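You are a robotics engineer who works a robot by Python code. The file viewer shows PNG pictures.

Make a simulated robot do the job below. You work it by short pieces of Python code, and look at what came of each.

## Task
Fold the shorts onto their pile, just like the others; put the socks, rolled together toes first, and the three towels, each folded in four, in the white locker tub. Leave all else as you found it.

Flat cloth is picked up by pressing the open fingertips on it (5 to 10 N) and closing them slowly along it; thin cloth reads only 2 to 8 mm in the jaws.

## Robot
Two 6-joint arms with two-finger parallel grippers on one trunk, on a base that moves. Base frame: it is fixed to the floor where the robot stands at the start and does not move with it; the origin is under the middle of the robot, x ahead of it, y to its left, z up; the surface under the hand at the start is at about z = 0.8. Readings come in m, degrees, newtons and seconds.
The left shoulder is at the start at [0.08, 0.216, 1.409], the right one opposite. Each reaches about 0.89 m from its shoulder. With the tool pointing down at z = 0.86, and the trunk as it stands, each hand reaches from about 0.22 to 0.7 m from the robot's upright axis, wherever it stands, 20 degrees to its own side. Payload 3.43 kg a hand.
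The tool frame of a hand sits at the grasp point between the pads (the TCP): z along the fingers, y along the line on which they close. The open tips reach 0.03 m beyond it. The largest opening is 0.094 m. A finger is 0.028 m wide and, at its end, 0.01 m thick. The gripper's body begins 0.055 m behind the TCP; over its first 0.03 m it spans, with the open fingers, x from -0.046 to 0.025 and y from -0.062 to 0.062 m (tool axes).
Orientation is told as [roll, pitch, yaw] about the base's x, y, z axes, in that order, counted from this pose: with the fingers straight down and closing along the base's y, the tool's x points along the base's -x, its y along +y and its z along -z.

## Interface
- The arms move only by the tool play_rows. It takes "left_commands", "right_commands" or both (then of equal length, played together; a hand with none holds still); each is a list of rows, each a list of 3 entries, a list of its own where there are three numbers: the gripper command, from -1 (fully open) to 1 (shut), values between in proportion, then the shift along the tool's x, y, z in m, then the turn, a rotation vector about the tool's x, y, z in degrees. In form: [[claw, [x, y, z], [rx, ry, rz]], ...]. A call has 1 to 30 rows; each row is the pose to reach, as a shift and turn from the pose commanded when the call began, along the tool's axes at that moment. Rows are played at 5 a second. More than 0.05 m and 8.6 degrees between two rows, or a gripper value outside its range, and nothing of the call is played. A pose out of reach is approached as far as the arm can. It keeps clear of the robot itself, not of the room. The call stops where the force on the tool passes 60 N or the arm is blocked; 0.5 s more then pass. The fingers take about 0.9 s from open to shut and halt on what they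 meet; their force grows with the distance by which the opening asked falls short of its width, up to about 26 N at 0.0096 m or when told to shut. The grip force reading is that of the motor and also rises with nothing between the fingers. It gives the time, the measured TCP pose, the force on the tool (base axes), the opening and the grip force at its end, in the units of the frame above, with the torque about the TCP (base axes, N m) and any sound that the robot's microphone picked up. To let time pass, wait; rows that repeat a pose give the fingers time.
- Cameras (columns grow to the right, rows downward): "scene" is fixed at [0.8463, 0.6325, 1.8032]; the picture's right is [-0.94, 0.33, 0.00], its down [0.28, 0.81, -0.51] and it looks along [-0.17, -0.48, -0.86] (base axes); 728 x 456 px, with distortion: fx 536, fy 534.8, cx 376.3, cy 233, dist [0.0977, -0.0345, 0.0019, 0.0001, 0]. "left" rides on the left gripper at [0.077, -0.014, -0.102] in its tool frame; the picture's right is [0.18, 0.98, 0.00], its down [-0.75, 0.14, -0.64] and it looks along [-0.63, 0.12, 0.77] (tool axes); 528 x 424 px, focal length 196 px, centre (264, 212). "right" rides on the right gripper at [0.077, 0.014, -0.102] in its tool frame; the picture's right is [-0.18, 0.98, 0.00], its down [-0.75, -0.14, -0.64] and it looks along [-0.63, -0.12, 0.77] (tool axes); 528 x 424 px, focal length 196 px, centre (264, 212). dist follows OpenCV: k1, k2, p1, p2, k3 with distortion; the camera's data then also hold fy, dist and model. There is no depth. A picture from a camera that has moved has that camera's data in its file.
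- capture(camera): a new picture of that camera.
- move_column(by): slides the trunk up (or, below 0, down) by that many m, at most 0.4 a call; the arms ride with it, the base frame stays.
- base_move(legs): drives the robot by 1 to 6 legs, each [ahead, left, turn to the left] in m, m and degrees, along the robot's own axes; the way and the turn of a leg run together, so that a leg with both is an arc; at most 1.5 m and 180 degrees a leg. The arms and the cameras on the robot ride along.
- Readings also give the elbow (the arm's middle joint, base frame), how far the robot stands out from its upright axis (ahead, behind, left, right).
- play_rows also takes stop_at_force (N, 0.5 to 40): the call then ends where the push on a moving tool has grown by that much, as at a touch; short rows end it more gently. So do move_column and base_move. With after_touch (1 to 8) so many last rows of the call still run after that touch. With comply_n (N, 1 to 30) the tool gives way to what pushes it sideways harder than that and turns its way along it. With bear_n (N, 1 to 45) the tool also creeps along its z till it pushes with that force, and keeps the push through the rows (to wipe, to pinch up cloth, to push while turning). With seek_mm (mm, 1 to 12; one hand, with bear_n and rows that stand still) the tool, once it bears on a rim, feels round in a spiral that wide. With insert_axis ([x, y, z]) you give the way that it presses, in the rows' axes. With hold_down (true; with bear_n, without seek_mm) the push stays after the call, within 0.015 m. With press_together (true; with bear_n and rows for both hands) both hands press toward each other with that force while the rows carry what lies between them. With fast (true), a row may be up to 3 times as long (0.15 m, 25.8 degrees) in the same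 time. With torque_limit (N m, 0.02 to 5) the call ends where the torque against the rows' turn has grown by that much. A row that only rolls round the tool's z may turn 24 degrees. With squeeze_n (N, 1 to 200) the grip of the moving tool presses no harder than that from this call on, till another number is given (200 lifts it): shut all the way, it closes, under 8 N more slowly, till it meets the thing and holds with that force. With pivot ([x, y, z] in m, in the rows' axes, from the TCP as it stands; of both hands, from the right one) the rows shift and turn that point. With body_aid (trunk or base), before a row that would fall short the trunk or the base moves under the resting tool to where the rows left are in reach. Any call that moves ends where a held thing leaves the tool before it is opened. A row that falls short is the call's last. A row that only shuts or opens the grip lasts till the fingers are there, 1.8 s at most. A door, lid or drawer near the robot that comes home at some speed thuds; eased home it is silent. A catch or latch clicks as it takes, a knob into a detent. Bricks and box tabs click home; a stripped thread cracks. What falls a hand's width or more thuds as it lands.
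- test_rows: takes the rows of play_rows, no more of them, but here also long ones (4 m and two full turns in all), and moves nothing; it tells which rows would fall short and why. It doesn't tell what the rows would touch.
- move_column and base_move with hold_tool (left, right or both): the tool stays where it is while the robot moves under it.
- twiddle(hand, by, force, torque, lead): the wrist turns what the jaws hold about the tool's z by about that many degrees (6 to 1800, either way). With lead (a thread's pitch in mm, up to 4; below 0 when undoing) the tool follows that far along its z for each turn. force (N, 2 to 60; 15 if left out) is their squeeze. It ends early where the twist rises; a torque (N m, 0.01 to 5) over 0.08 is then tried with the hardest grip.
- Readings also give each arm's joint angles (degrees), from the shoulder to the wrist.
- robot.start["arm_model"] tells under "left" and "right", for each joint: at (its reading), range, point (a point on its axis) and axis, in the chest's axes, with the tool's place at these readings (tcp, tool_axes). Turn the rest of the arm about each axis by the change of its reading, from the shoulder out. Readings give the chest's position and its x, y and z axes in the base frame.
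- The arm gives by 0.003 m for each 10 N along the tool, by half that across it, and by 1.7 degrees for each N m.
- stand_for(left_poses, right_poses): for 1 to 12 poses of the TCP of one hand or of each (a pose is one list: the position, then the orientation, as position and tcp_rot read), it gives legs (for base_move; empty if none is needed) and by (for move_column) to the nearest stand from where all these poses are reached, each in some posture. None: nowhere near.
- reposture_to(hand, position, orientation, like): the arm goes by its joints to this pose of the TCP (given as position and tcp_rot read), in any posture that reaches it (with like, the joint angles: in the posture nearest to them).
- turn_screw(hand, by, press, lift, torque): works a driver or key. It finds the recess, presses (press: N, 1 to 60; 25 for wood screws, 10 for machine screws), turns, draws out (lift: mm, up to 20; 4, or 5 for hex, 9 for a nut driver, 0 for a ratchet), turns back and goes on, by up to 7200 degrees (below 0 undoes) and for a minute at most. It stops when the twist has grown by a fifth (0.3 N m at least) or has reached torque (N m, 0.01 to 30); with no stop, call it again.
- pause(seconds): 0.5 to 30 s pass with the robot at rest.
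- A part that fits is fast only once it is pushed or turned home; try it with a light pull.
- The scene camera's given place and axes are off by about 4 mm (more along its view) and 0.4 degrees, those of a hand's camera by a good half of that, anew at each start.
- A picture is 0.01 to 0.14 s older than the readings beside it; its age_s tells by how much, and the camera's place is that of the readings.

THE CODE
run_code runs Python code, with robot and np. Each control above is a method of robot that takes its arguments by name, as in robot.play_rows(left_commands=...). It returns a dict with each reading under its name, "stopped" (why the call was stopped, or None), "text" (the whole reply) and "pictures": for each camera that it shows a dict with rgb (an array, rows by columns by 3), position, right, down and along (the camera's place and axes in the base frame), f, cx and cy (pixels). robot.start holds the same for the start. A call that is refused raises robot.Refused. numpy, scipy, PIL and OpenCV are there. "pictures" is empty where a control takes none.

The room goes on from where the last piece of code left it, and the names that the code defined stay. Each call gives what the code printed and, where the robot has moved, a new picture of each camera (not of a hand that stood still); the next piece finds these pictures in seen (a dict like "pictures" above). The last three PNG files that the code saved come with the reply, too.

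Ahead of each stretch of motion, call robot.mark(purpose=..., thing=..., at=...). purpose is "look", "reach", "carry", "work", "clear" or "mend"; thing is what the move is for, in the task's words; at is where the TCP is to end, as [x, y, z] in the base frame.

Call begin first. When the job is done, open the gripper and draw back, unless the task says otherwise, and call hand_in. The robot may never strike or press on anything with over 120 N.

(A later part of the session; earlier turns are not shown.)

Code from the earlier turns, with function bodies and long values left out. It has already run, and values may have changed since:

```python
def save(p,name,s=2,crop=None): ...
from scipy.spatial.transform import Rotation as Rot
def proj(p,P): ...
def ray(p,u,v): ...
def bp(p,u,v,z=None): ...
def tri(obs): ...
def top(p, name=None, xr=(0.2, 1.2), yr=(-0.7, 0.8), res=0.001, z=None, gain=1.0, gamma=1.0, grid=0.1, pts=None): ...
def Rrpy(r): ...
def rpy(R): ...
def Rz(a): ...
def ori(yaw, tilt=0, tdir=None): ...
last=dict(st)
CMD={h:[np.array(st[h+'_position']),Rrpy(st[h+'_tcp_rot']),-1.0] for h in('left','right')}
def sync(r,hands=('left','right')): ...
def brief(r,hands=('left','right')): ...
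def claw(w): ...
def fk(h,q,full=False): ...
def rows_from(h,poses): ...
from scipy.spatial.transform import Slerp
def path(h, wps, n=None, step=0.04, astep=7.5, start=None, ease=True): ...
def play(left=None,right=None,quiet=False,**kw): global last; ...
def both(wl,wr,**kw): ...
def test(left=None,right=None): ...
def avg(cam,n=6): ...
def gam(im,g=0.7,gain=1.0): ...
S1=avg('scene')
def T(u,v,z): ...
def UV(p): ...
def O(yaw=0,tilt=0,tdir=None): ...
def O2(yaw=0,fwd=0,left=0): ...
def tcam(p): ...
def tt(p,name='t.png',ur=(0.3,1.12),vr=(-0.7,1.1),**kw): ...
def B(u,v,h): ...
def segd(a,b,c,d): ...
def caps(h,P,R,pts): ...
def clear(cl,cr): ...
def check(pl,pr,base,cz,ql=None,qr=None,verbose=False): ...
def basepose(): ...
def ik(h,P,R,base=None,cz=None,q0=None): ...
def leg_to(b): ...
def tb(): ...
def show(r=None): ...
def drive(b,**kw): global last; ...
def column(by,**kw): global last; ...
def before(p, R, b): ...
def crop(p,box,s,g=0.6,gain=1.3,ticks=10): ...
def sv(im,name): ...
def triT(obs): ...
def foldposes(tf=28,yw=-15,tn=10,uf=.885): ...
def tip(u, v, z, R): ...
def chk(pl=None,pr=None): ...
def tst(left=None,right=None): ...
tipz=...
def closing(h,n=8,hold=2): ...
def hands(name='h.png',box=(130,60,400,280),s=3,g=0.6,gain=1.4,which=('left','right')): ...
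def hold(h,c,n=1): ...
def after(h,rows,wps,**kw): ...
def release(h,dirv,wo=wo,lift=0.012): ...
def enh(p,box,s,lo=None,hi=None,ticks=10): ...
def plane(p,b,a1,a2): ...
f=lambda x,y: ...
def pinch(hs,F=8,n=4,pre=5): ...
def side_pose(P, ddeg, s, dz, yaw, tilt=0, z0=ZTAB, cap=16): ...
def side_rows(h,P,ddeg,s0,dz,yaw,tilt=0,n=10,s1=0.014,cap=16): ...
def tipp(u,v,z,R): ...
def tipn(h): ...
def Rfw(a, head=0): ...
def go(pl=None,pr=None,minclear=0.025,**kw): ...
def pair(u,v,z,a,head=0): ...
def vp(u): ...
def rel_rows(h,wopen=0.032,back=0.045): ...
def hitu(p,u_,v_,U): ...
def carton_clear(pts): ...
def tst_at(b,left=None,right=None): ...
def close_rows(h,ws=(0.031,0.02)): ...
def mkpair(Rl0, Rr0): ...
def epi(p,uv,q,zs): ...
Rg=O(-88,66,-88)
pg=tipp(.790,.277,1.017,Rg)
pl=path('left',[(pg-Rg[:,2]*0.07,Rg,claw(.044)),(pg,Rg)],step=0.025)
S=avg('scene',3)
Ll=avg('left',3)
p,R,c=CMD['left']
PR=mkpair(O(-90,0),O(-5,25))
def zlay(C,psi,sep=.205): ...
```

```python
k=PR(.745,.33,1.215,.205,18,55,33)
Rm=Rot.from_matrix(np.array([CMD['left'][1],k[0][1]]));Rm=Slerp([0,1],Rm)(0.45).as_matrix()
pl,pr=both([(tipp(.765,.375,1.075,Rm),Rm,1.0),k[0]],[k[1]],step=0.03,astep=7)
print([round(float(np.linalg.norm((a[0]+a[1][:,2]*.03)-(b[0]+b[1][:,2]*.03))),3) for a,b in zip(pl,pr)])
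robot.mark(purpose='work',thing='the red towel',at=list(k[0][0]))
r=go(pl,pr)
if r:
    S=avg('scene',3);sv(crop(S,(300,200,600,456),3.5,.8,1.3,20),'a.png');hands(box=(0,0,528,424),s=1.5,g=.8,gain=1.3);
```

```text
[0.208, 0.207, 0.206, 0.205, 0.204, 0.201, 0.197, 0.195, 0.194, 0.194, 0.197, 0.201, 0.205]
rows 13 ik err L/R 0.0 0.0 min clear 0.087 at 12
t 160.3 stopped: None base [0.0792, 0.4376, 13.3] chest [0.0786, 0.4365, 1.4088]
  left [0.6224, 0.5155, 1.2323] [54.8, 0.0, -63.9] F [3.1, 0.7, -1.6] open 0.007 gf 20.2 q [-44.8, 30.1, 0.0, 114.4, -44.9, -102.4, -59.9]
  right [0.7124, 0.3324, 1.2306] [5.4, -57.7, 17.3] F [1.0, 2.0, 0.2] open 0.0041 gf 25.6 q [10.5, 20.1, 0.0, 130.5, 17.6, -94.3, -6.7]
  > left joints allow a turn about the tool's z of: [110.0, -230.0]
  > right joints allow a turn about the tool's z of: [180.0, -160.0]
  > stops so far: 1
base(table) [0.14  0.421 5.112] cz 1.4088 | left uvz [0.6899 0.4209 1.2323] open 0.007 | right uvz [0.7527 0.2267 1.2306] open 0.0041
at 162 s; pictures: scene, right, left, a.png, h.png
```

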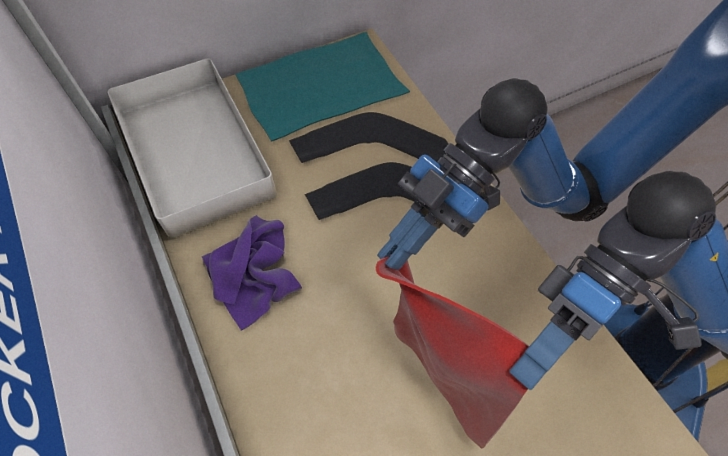

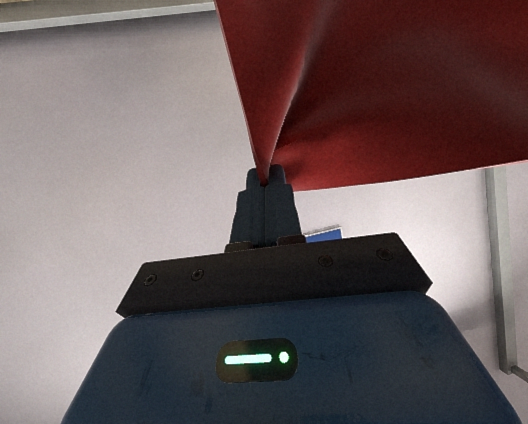

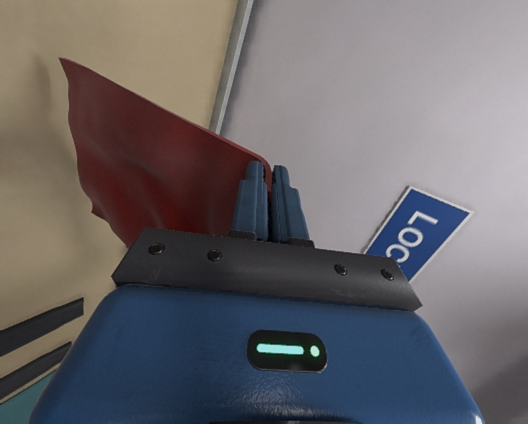

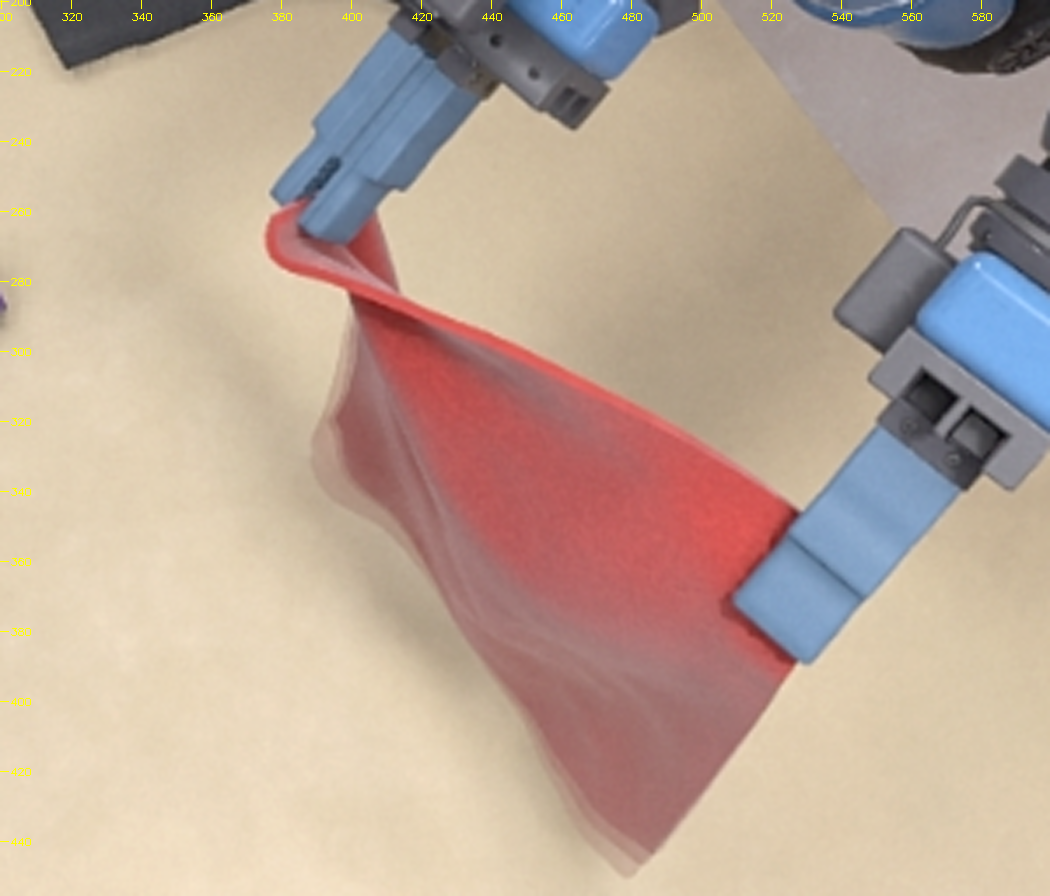

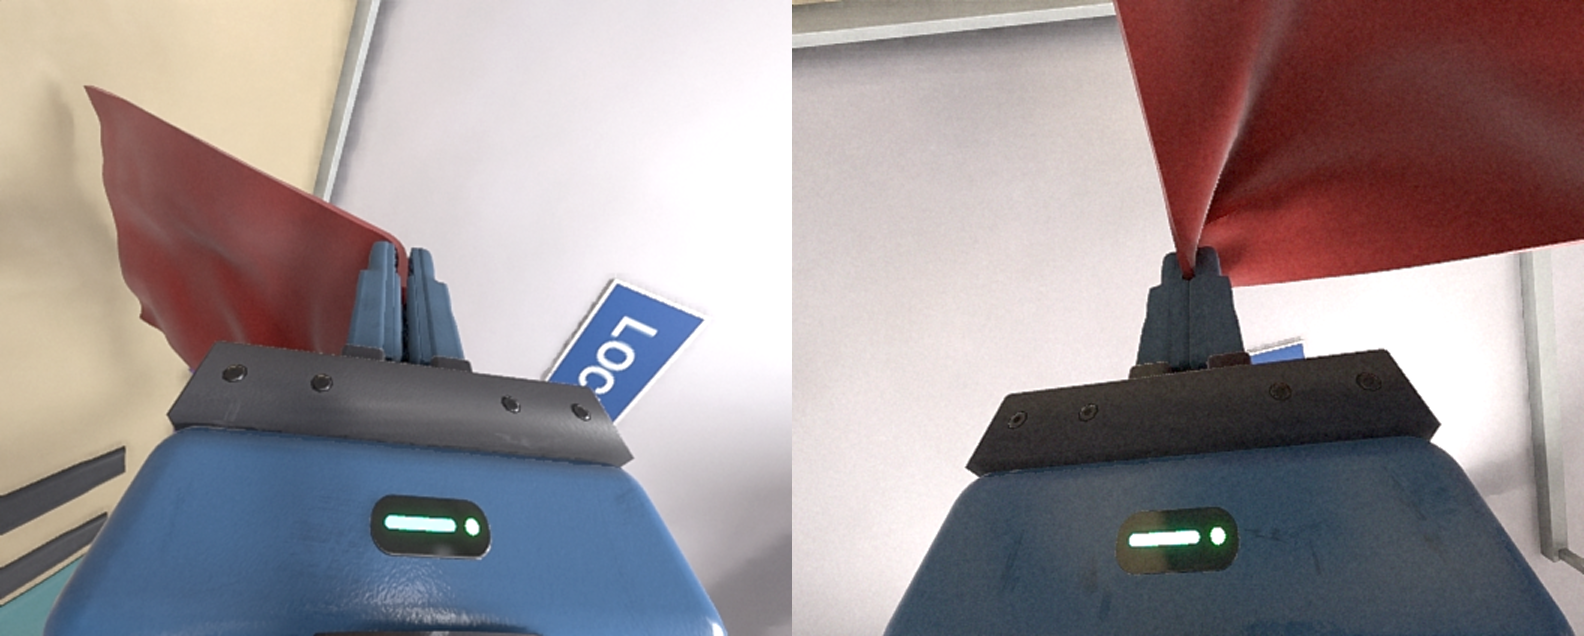

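```python
print(triT([(seen['scene'],482,447),(seen['left'],59,57)]),tipn('left'),tipn('right'))
robot.mark(purpose='carry',thing='the red towel',at=list(CMD['left'][0]+T(-.02,-.12,0)))
drive(B(.13,.27,10));print(tipn('left'),tipn('right'))
```

```text
(array([0.7075, 0.4455, 0.879 ]), [0.0002, 0.0002]) [0.7133 0.4284 1.215 ] [0.7772 0.2335 1.2146]
t 164.3 stopped: None base [0.0918, 0.2874, 18.2] chest [0.0897, 0.2891, 1.4088]
  left [0.625, 0.4135, 1.2322] [54.7, -0.1, -59.0] F [2.6, 1.2, -0.6] open 0.007 gf 20.5 q [-44.7, 30.1, 0.0, 114.4, -44.9, -102.4, -59.9]
  right [0.7295, 0.2389, 1.2315] [5.1, -57.6, 22.4] F [1.5, 1.2, 0.5] open 0.0041 gf 26.1 q [10.4, 20.2, 0.0, 130.6, 17.6, -94.4, -6.6]
  > stops so far: 1
base(table) [0.13  0.273 9.966] cz 1.4088 | left uvz [0.6779 0.3195 1.2322] open 0.007 | right uvz [0.7562 0.1317 1.2315] open 0.0041
[0.7005 0.329  1.2149] [0.78   0.1405 1.2155]
at 164 s; pictures: scene, right, left
```

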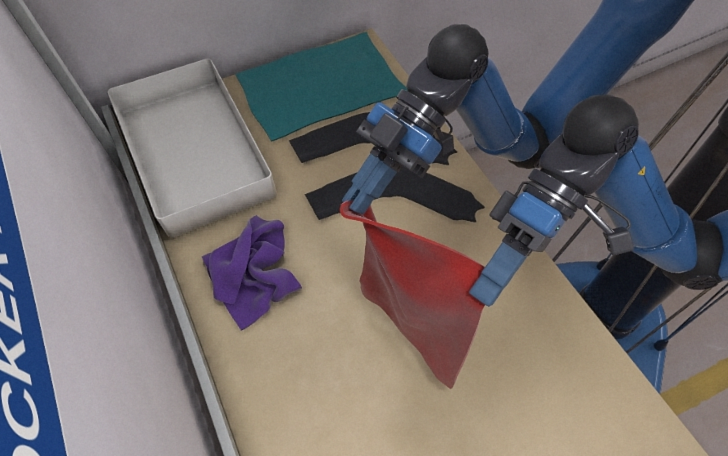

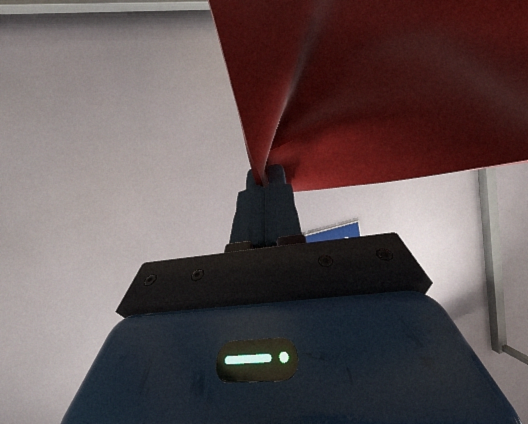

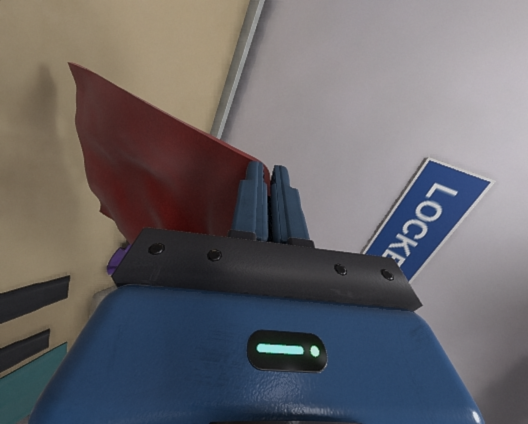

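```python
Cr=(.67,.25);psi=23
Z=zlay(Cr,psi)
K=[Z(.165,1.195,53,31),Z(.14,1.15,49,27),Z(0,1.045,34,12),Z(-.11,.955,22,4)]
pl,pr=both([k[0] for k in K],[k[1] for k in K],step=0.021,astep=5)
robot.mark(purpose='work',thing='the red towel',at=list(K[-1][0][0]))
r=go(pl,pr)
if r:
    S=avg('scene',3);tt(S,'a.png',ur=(.4,.95),vr=(0,.5),res=0.0006,grid=0.05,z=0.803,gain=1.2,gamma=.8)
```

```text
rows 24 ik err L/R 0.0 0.0 min clear 0.086 at 0
t 171.4 stopped: None base [0.0918, 0.2873, 18.2] chest [0.09, 0.2854, 1.4088]
  left [0.4707, 0.3666, 0.9829] [22.0, 0.2, -58.8] F [1.5, 1.6, -0.3] open 0.007 gf 20.5 q [-49.8, 4.5, 0.0, 114.8, -20.6, -107.8, -35.6]
  right [0.5739, 0.1909, 0.9814] [0.4, -29.4, 25.9] F [-0.3, 0.8, 0.0] open 0.0041 gf 25.5 q [9.1, -13.0, 0.0, 130.3, 8.5, -89.0, -14.9]
  > left joints allow a turn about the tool's z of: [130.0, -200.0]
  > right joints allow a turn about the tool's z of: [180.0, -150.0]
  > stops so far: 1
base(table) [0.13 0.27 9.96] cz 1.4088 | left uvz [0.5184 0.2953 0.9829] open 0.007 | right uvz [0.5954 0.1066 0.9814] open 0.0041
at 172 s; pictures: scene, right, left, a.png
```

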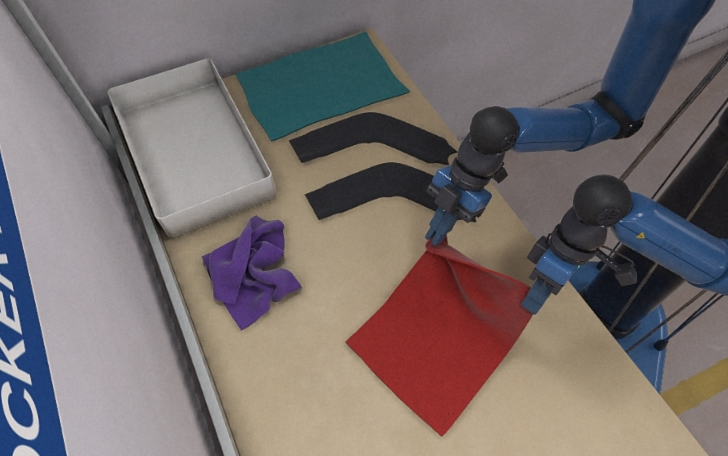

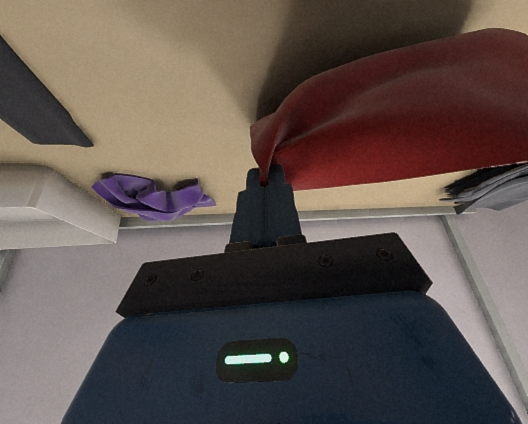

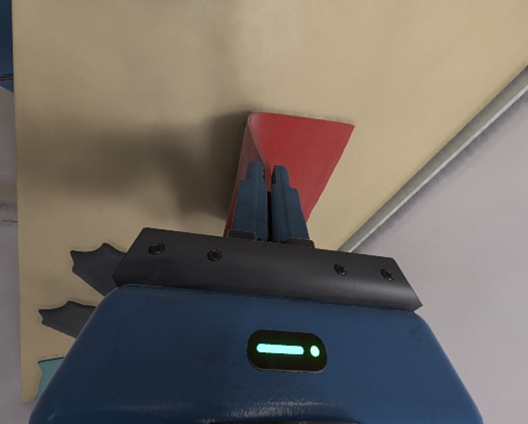

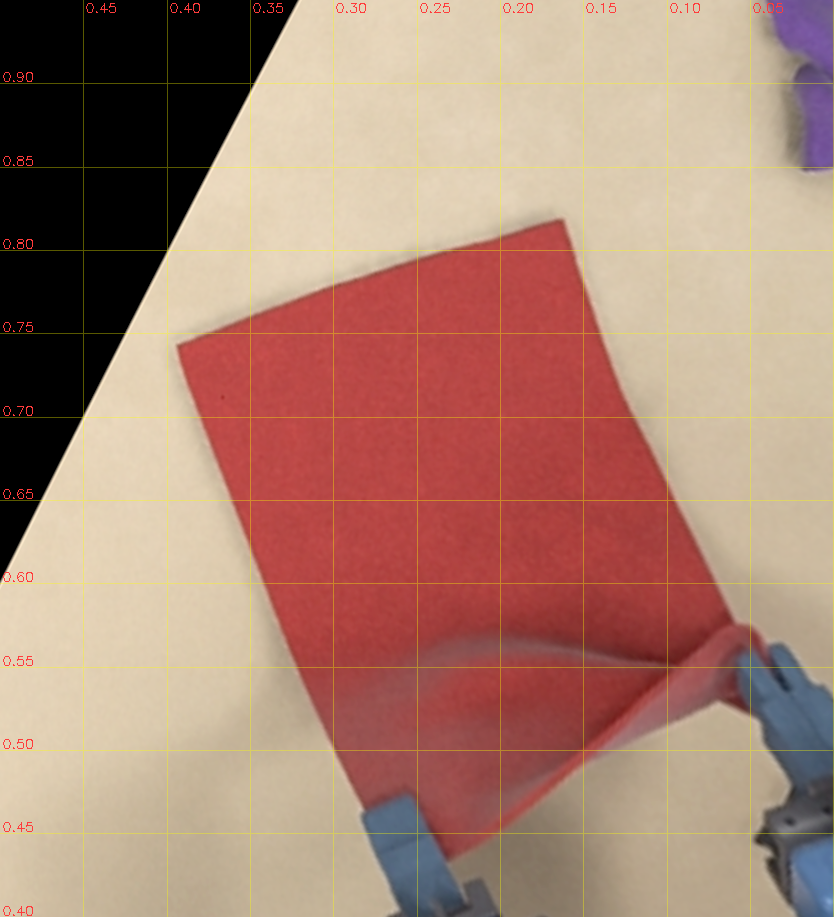

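```python
def pp(l,r,z,a,a2,head=19):
    M=Rz(head);Rl=Rfw(a,head)@M@O(-90,0);Rr_=Rfw(a2,head)@M@O(-5,25)
    return (tipp(l[0],l[1],z,Rl),Rl,1.0),(tipp(r[0],r[1],z,Rr_),Rr_,1.0)
l0=tipn('left')[:2];r0=tipn('right')[:2];l1=np.array([.712,.370]);r1=np.array([.785,.182])
K=[pp(l0+(l1-l0)*f,r0+(r1-r0)*f,z,a,a2) for f,z,a,a2 in[(.35,.94,14,2),(.72,.89,4,-2),(.95,.835,-1,-5),(1,.815,-2,-5)]]
pl,pr=both([k[0] for k in K],[k[1] for k in K],step=0.018,astep=5)
robot.mark(purpose='work',thing='the red towel',at=list(K[-1][0][0]))
r=go(pl,pr)
if r:
    S=avg('scene',3);tt(S,'a.png',ur=(.4,.95),vr=(0,.5),res=0.0006,grid=0.05,z=0.806,gain=1.2,gamma=.8);hands(box=(60,0,470,280),s=2,g=.8,gain=1.3);
```

```text
rows 15 ik err L/R 0.0 0.0 min clear 0.088 at 0
t 175.1 stopped: None base [0.0919, 0.2873, 18.2] chest [0.0906, 0.2855, 1.4088]
  left [0.6538, 0.4675, 0.8453] [-2.0, 0.2, -62.9] F [0.6, 0.7, 1.6] open 0.007 gf 20.3 q [-22.8, 40.0, 0.0, 37.7, 0.9, -79.4, -58.5]
  right [0.7419, 0.2877, 0.8429] [-0.3, -20.2, 22.5] F [0.0, 0.8, 0.7] open 0.0041 gf 25.9 q [-1.2, 18.9, 0.0, 70.2, 0.8, -68.9, -3.2]
  > left joints allow a turn about the tool's z of: [110.0, -230.0]
  > right joints allow a turn about the tool's z of: [170.0, -170.0]
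  > stops so far: 1
base(table) [0.131 0.27  9.96 ] cz 1.4088 | left uvz [0.7141 0.3688 0.8453] open 0.007 | right uvz [0.7755 0.1783 0.8429] open 0.0041
at 175 s; pictures: scene, right, left, a.png, h.png
```

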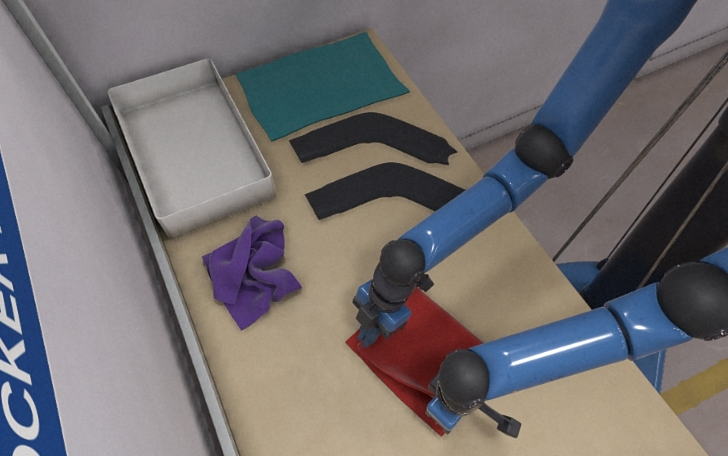

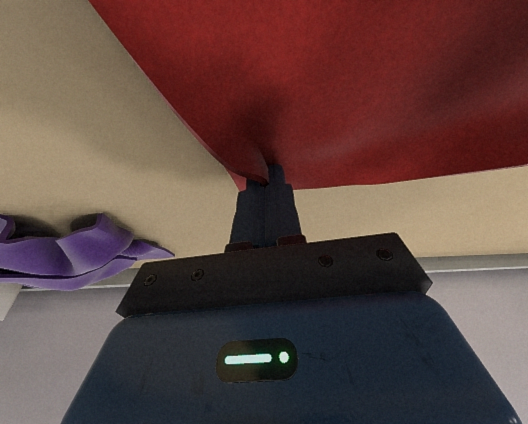

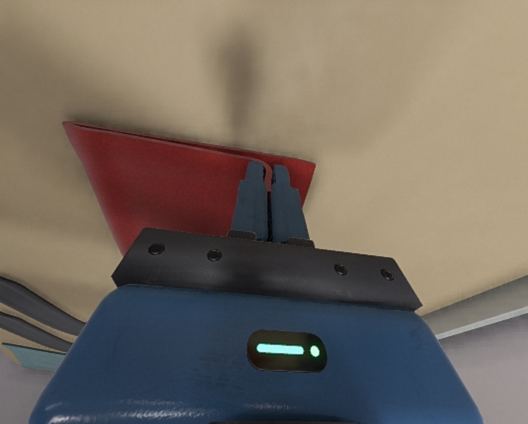

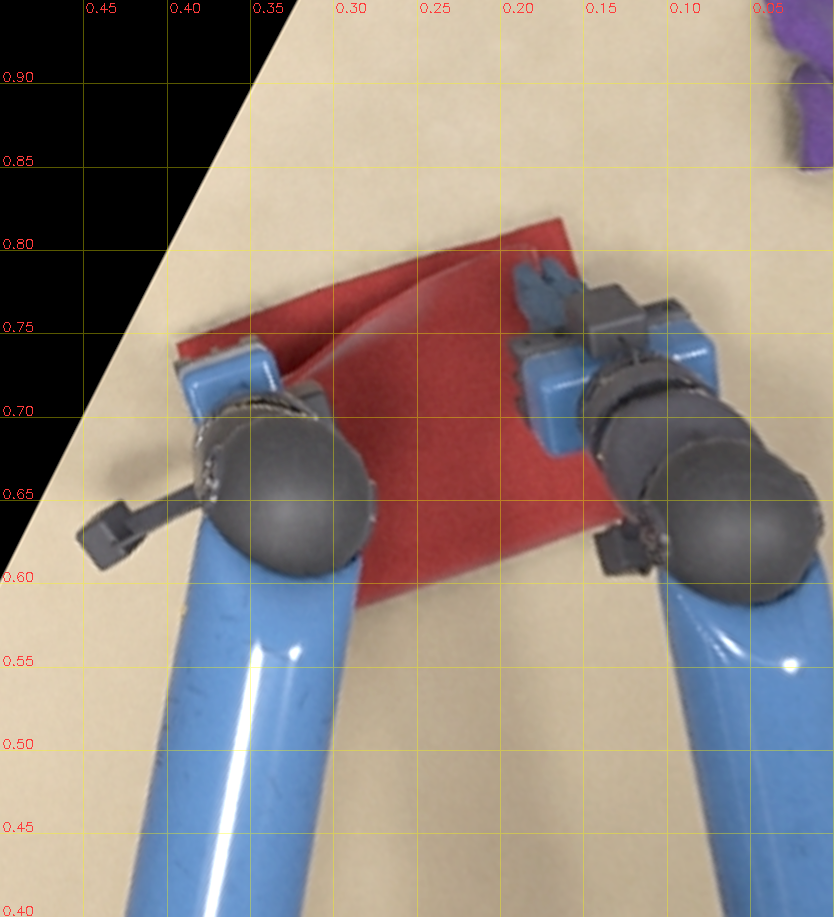

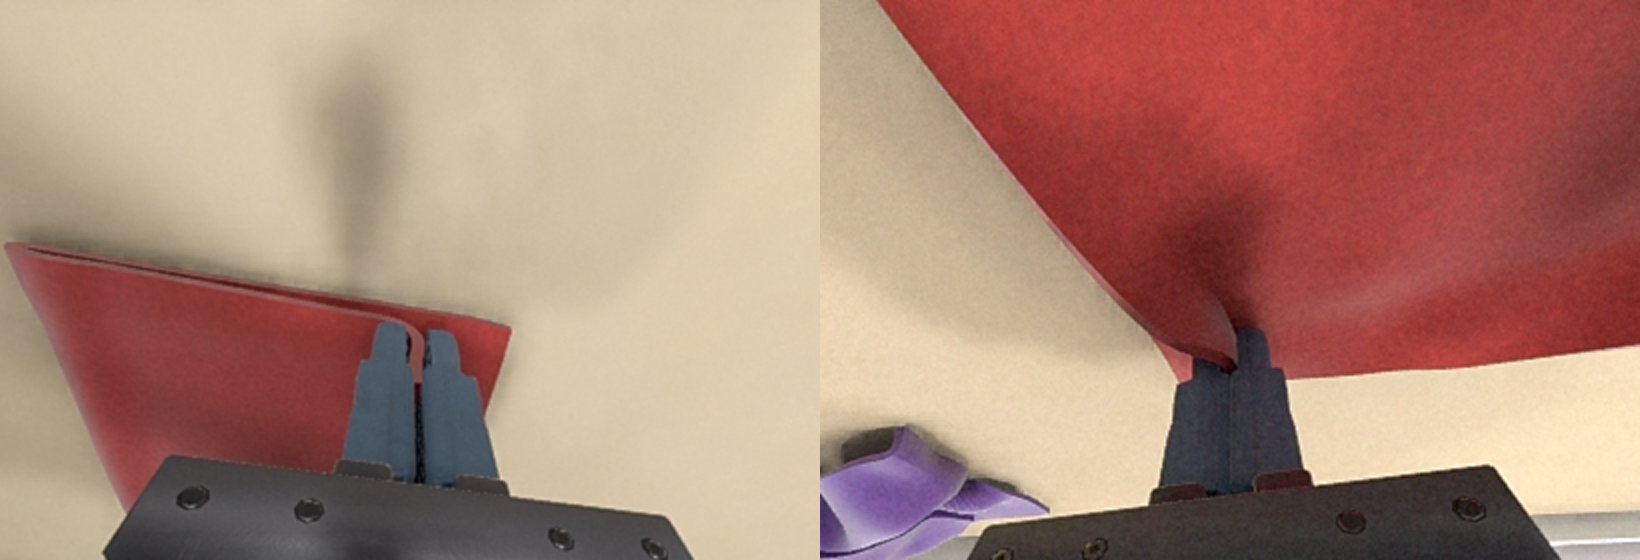

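```python
dr=np.array([.945,.326]);lt=np.array([-.326,.945])
def rel2(h,d,w_=.045):
    p,R,c=CMD[h];d=T(d[0],d[1],0);c=claw(w_)
    return [(p+d*f+np.array([0,0,z]),R,c) for f,z in((.05,.0005),(.3,.001),(.65,.003),(.95,.008),(1.1,.02),(1.15,.04))]
rl=rel2('left',dr*.028);rr=rel2('right',-lt*.016+dr*.002)
pl=after('left',rl,[(rl[-1][0]+[0,0,.04],O(-65,5,0)),(T(.56,.36,.96),O(-25,14,-25))])
pr=after('right',rr,[(rr[-1][0]+[0,0,.04],rr[-1][1]),(T(.60,-.06,.96),O(0,12))])
robot.mark(purpose='clear',thing='the red towel',at=list(pr[-1][0]))
r=go(pl,pr,squeeze_n=200)
if r:
    S=avg('scene',4);tt(S,'a.png',ur=(.4,.95),vr=(0,.5),res=0.0006,grid=0.05,z=0.806,gain=1.2,gamma=.8);sv(crop(S,(335,270,505,450),5,.9,1.4,20),'b.png')
```

```text
rows 17 ik err L/R 0.0 0.0 min clear 0.091 at 0
t 179.2 stopped: None base [0.0918, 0.2873, 18.2] chest [0.0904, 0.2858, 1.4088]
  left [0.5031, 0.4357, 0.9603] [0.0, -13.9, -16.7] F [-0.3, 0.9, 1.3] open 0.0451 gf 0.1 q [-28.6, 4.1, 0.0, 112.6, 1.6, -102.8, -5.8]
  right [0.6032, 0.0254, 0.9592] [0.3, -11.9, 8.4] F [-0.1, 0.8, -0.3] open 0.0445 gf 0.1 q [33.2, 0.6, 0.0, 116.8, 5.2, -106.5, -21.4]
  > left joints allow a turn about the tool's z of: [160.0, -170.0]
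  > right joints allow a turn about the tool's z of: [190.0, -150.0]
  > stops so far: 1
base(table) [0.13  0.27  9.966] cz 1.4088 | left uvz [0.5604 0.359  0.9603] open 0.0451 | right uvz [ 0.6006 -0.0614  0.9592] open 0.0445
at 179 s; pictures: scene, right, left, a.png, b.png
```

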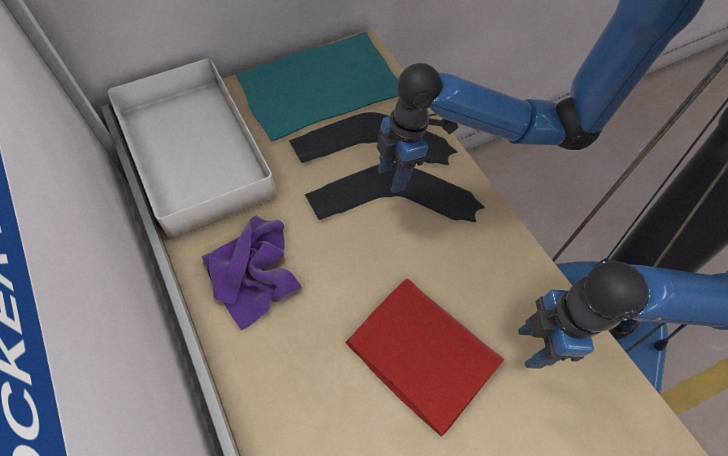

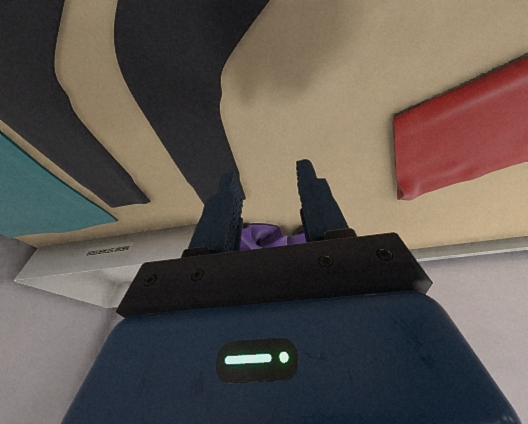

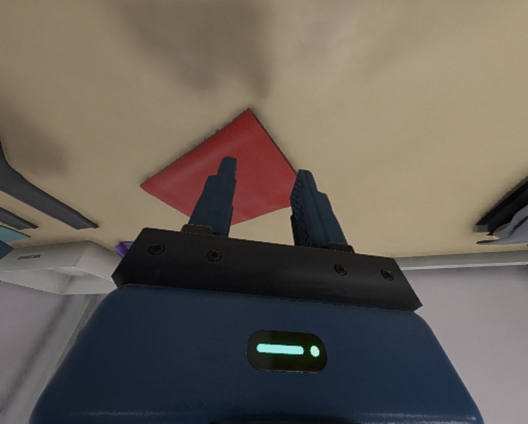

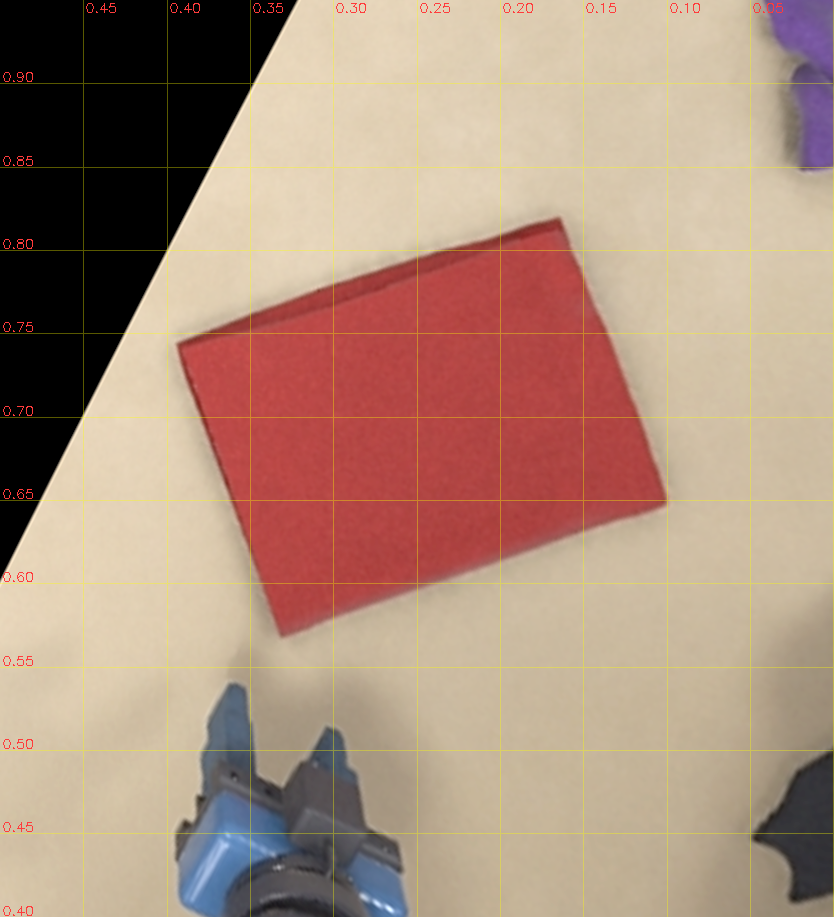

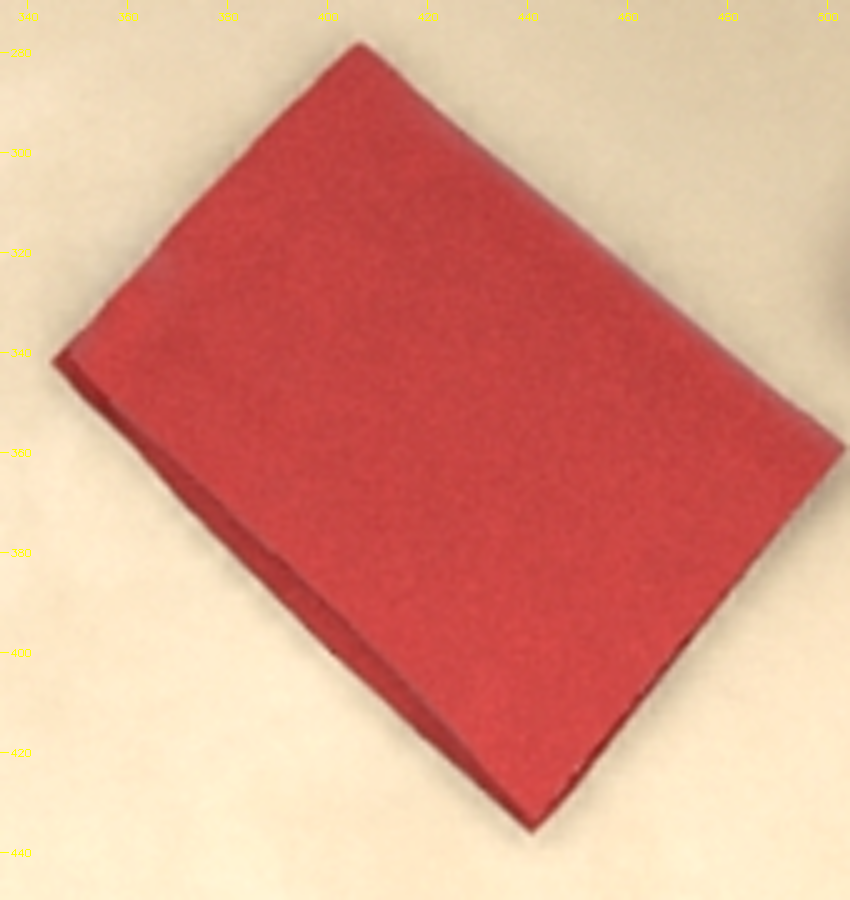

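```python
tt(S1,'a.png',ur=(.34,.82),vr=(-.42,.1),res=0.0005,grid=0.05,z=0.803,gain=1.6,gamma=.8)
Rr=avg('right',4);Ll=avg('left',4)
sv(crop(S1,(95,45,290,245),5,.9,1.1,10),'b.png')
sv(np.vstack([crop(Rr,(0,225,140,325),8,.8,1.4,10),crop(Ll,(0,225,140,325),8,.8,1.4,10)]),'c.png')
```

```text
at 179 s; pictures: a.png, b.png, c.png
```

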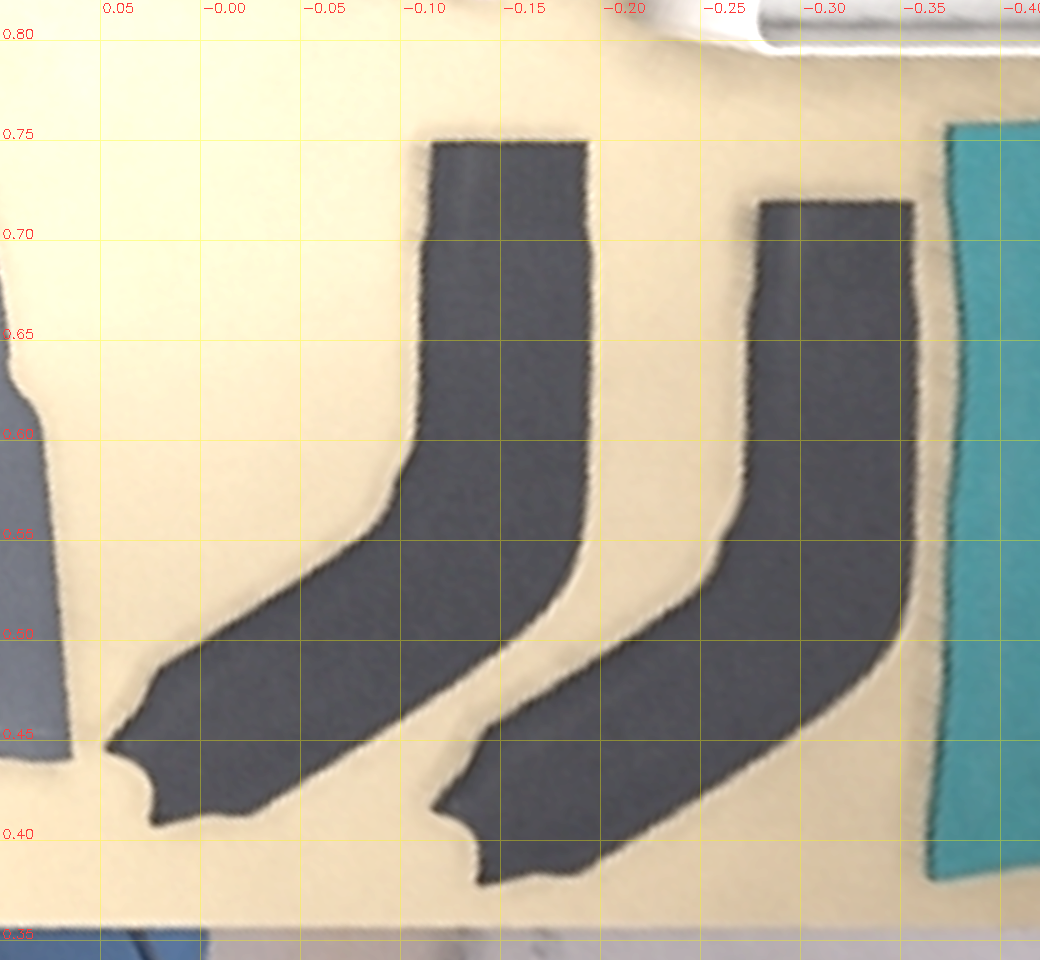

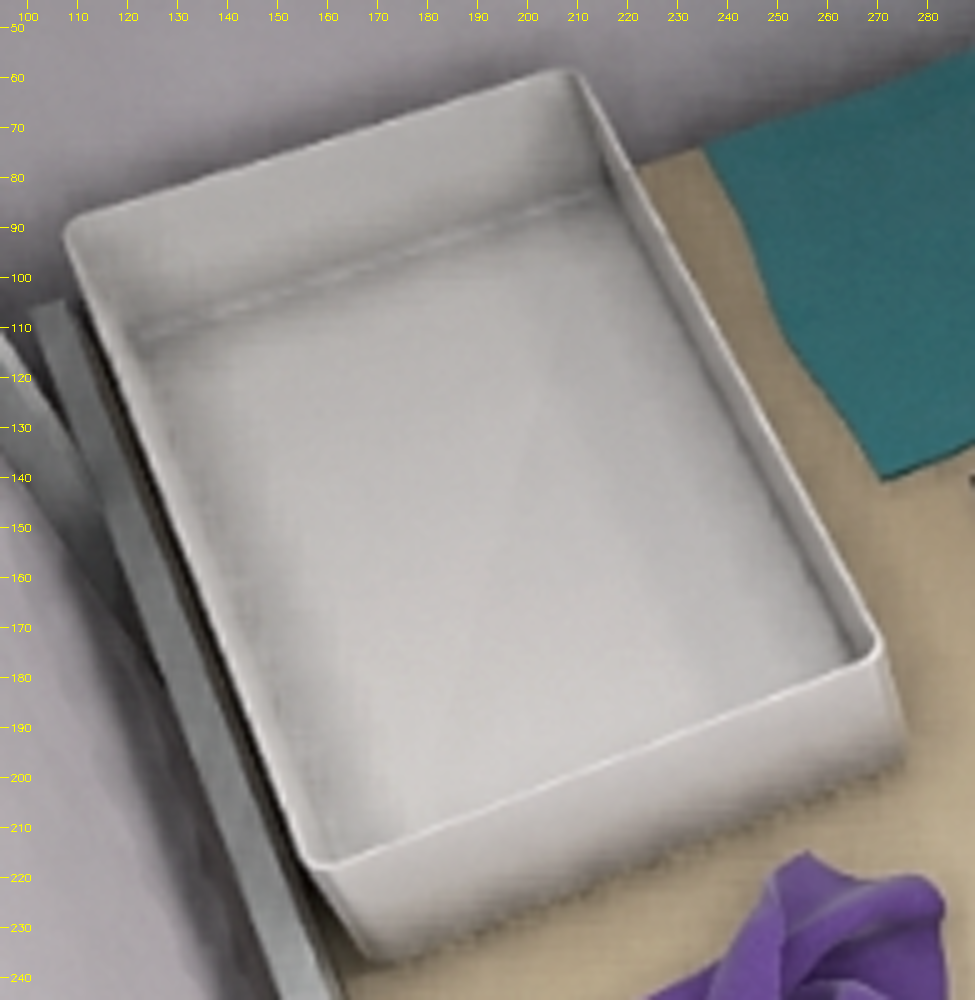

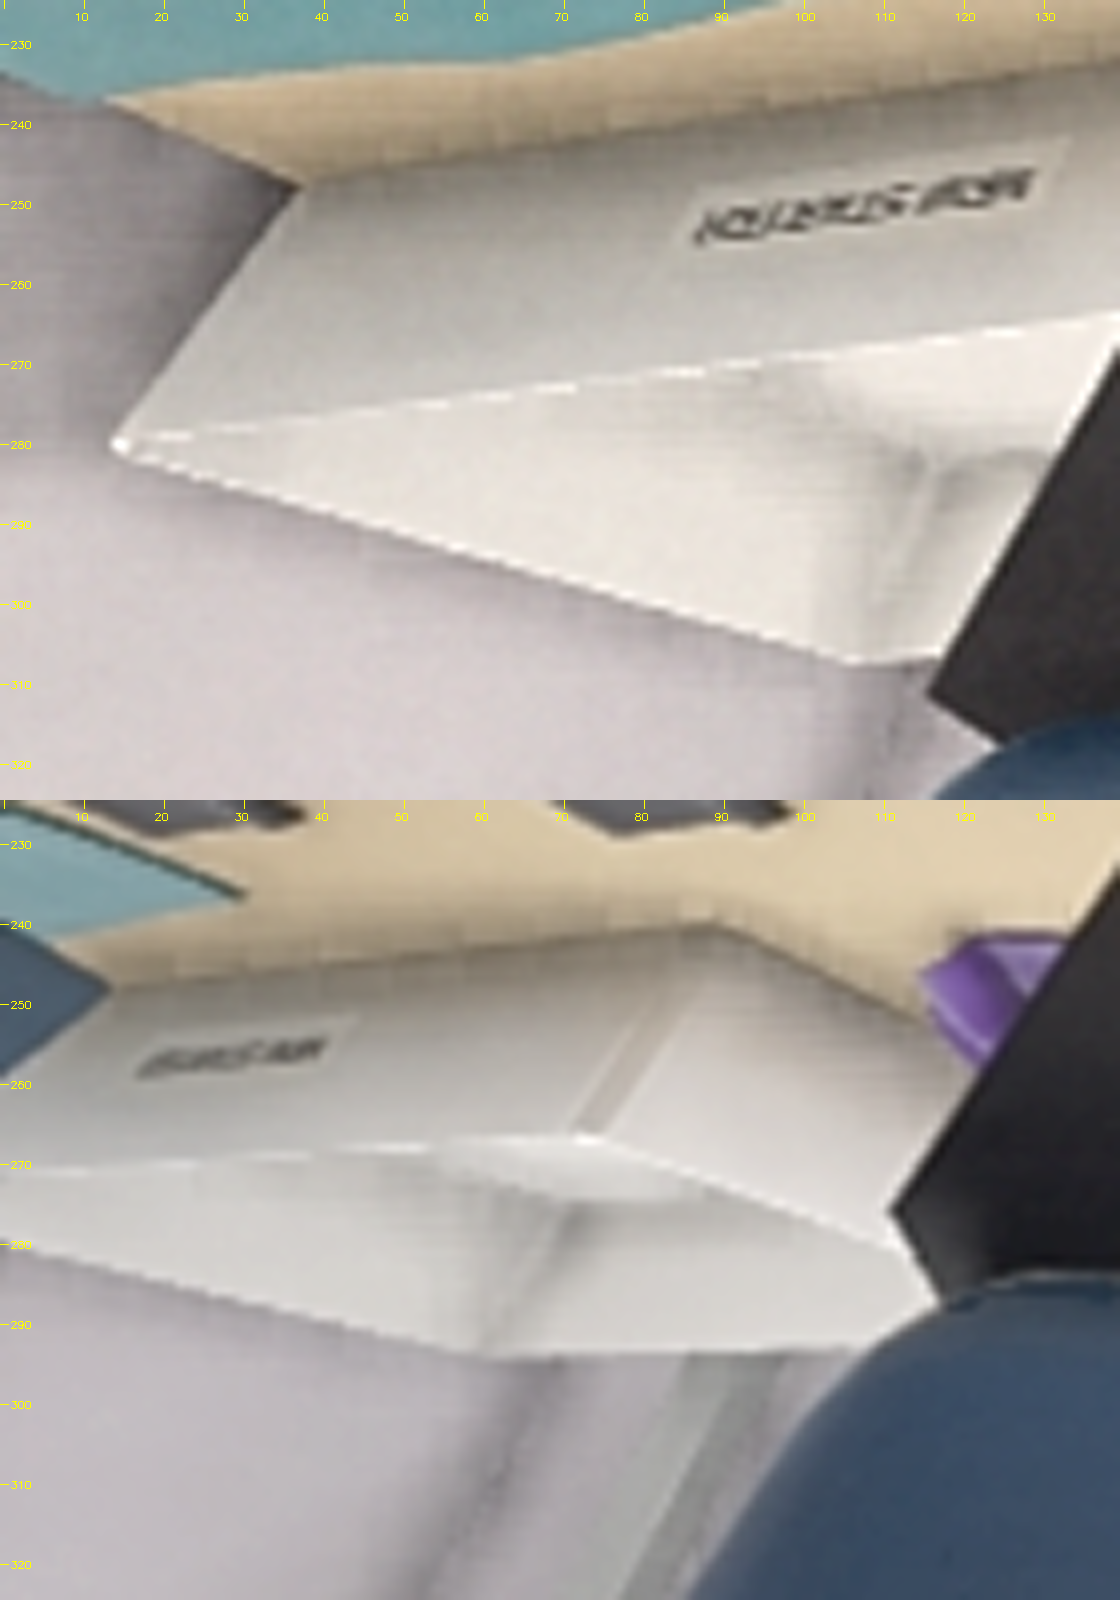

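```python
print('near right',triT([(S1,208,58.5),(Rr,14.5,280)]),'far right',triT([(S1,107.5,90),(Rr,107,307),(Ll,60.5,294)]),'near left',triT([(S1,270,176),(Ll,73.5,267)]))
for uv in[(157,218),(270,176),(208,58.5),(107.5,90)]: print(UV(bp(S1,*uv,.885)).round(3))
print('wall',UV(bp(S1,468,149,0)),UV(bp(S1,655,72,0)))
dAB=np.array([.030,.163])
toeB=np.array([.418,-.166]);cufB=np.array([.692,-.317])
Rt=O(-60,0);Rc=O(0,0)
for bb in[(.10,-.02,0),(.10,-.08,10),(.08,-.10,0),(.13,-.05,-10)]:
    L=[(tip(*toeB,.803,Rt),Rt),(tip(*(toeB+[.015,.03]),.91,O(-60,12,-45)),O(-60,12,-45)),(tip(*(toeB+dAB),.81,Rt),Rt)]
    R_=[(tip(*cufB,.803,Rc),Rc),(tip(*(cufB+[.015,.03]),.91,O(0,5)),O(0,5)),(tip(*(cufB+dAB),.81,Rc),Rc)]
    print(bb,[(a,b_,float(c)) for a,b_,c in check(L,R_,B(*bb),1.4088)],tst_at(B(*bb),L,R_)[:170])
```

```text
near right (array([ 0.8091, -0.6142,  0.882 ]), [0.0006, 0.0006]) far right (array([ 1.0498, -0.6146,  0.8807]), [0.0027, 0.0023, 0.0048]) near left (array([ 0.8101, -0.2148,  0.8804]), [0.0011, 0.0011])
[ 1.048 -0.217  0.885]
[ 0.81  -0.212  0.885]
[ 0.809 -0.611  0.885]
[ 1.047 -0.611  0.885]
wall [-0.11444519 -0.64519726  0.        ] [-1.1142192  -0.63083371  0.        ]
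(0.1, -0.02, 0) [(0.0, 0.0, 0.014), (0.0, 0.0, 0.035), (0.0, 0.0, 0.098)] every row is in reach
(0.1, -0.08, 10) [(0.0, 0.0, 0.024), (0.0, 0.0, 0.058), (0.0, 0.0, 0.112)] left hand would fall short: row 1, 2 (row 1: the arm would meet the robot's body; short by 0.015 m and 2.0 degrees; another posture of the arm reaches the last pose; with
(0.08, -0.1, 0) [(0.0, 0.0, 0.06), (0.0, 0.0, 0.085), (0.0, 3.8, 0.145)] right hand would fall short: row 3 (row 3: the arm is stretched; short by 0.006 m and 0.0 degrees; the last pose is in reach with the trunk moved by -0.15 m; with body_ai
(0.13, -0.05, -10) [(0.0, 0.0, 0.036), (0.0, 0.0, 0.06), (0.0, 0.0, 0.119)] every row is in reach
at 179 s; pictures: scene
```

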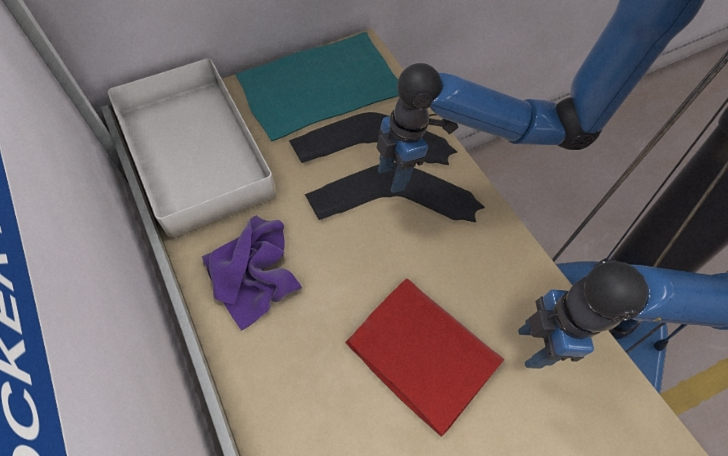

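```python
toeB=np.array([.426,-.174]);cufB=np.array([.694,-.317])
Rt=O(-60,12);Rc=O(0,8)
b=B(.11,-.085,0)
hl=before(tip(*toeB,.90,Rt),Rt,b);hr=before(tip(*cufB,.90,Rc),Rc,b)
pl,pr=both([(*hl,claw(.06))],[(*hr,claw(.056))])
robot.mark(purpose='reach',thing='the socks',at=list(tip(*toeB,.805,Rt)))
r=go(pl,pr)
if r:
    drive(b)
    pl,pr=both([(tip(*toeB,.807,Rt),Rt)],[(tip(*cufB,.807,Rc),Rc)],step=0.022)
    r=go(pl,pr)
    if r:
        play(hold('left',CMD['left'][2],6),hold('right',CMD['right'][2],6),bear_n=7);print(tipz('left'),tipz('right'))
        hands(g=0.6,gain=1.5);
```

```text
rows 7 ik err L/R 0.0 0.0 min clear 0.059 at 6
t 181.4 stopped: None base [0.0918, 0.2873, 18.2] chest [0.0899, 0.2853, 1.4088]
  left [0.4143, 0.3028, 0.9314] [0.4, -11.9, -41.8] F [-0.4, 0.9, 1.1] open 0.061 gf 0.1 q [-51.4, -1.0, 0.0, 113.3, 1.4, -100.4, -8.2]
  right [0.7146, 0.2446, 0.9314] [0.1, -8.2, 18.2] F [0.1, 0.0, 0.6] open 0.0566 gf 0.1 q [2.3, 19.7, 0.0, 86.8, 0.5, -98.3, -2.2]
  > left joints allow a turn about the tool's z of: [160.0, -180.0]
  > right joints allow a turn about the tool's z of: [170.0, -170.0]
  > stops so far: 1
base(table) [0.13  0.269 9.96 ] cz 1.4088 | left uvz [0.4535 0.2402 0.9314] open 0.061 | right uvz [0.7423 0.1395 0.9314] open 0.0566
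t 184.7 stopped: None base [0.1197, -0.0673, 7.8] chest [0.1205, -0.0682, 1.4088]
  left [0.4424, -0.1085, 0.9318] [0.4, -11.9, -52.0] F [-0.1, 1.7, 1.2] open 0.061 gf 0.1 q [-51.4, -1.0, 0.0, 113.4, 1.4, -100.5, -8.1]
  right [0.7282, -0.2184, 0.9312] [0.2, -8.2, 8.0] F [-0.6, 0.9, -0.4] open 0.0566 gf 0.2 q [2.2, 19.7, 0.0, 86.7, 0.4, -98.2, -2.1]
  > stops so far: 1
base(table) [ 0.109 -0.085 -0.266] cz 1.4088 | left uvz [ 0.4223 -0.1709  0.9318] open 0.061 | right uvz [ 0.6893 -0.3206  0.9312] open 0.0566
rows 5 ik err L/R 0.0 0.0 min clear 0.061 at 0
t 186.1 stopped: None base [0.1196, -0.0672, 7.8] chest [0.1203, -0.0669, 1.4088]
  left [0.4427, -0.1055, 0.8389] [-0.1, -12.1, -51.9] F [0.8, -0.2, 0.7] open 0.061 gf 0.1 q [-50.9, -3.1, 0.0, 98.8, 2.0, -83.7, -9.0]
  right [0.7274, -0.2141, 0.8379] [0.1, -8.1, 8.0] F [-0.6, 0.5, 1.0] open 0.0566 gf 0.0 q [1.8, 19.2, 0.0, 70.6, 0.4, -81.7, -1.9]
  > left joints allow a turn about the tool's z of: [160.0, -180.0]
  > right joints allow a turn about the tool's z of: [170.0, -170.0]
  > stops so far: 1
base(table) [ 0.109 -0.083 -0.254] cz 1.4088 | left uvz [ 0.423  -0.1679  0.8389] open 0.061 | right uvz [ 0.6892 -0.3163  0.8379] open 0.0566
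t 187.5 stopped: None base [0.1196, -0.0671, 7.8] chest [0.1192, -0.0667, 1.409]
  left [0.4433, -0.1065, 0.8338] [-0.2, -12.1, -51.9] F [-0.2, 1.8, 8.9] open 0.0598 gf 0.2 q [-50.8, -2.8, 0.0, 97.5, 2.1, -82.7, -9.2]
  right [0.7287, -0.2133, 0.833] [-0.4, -8.0, 8.1] F [0.0, -0.4, 4.9] open 0.0554 gf 0.0 q [1.5, 19.9, 0.0, 68.6, -0.2, -80.6, -1.6]
  > left joints allow a turn about the tool's z of: [160.0, -180.0]
  > right joints allow a turn about the tool's z of: [170.0, -170.0]
  > stops so far: 1
[ 0.4265 -0.1745  0.802 ] [ 0.6947 -0.3159  0.8016]
at 188 s; pictures: scene, right, left, h.png
```

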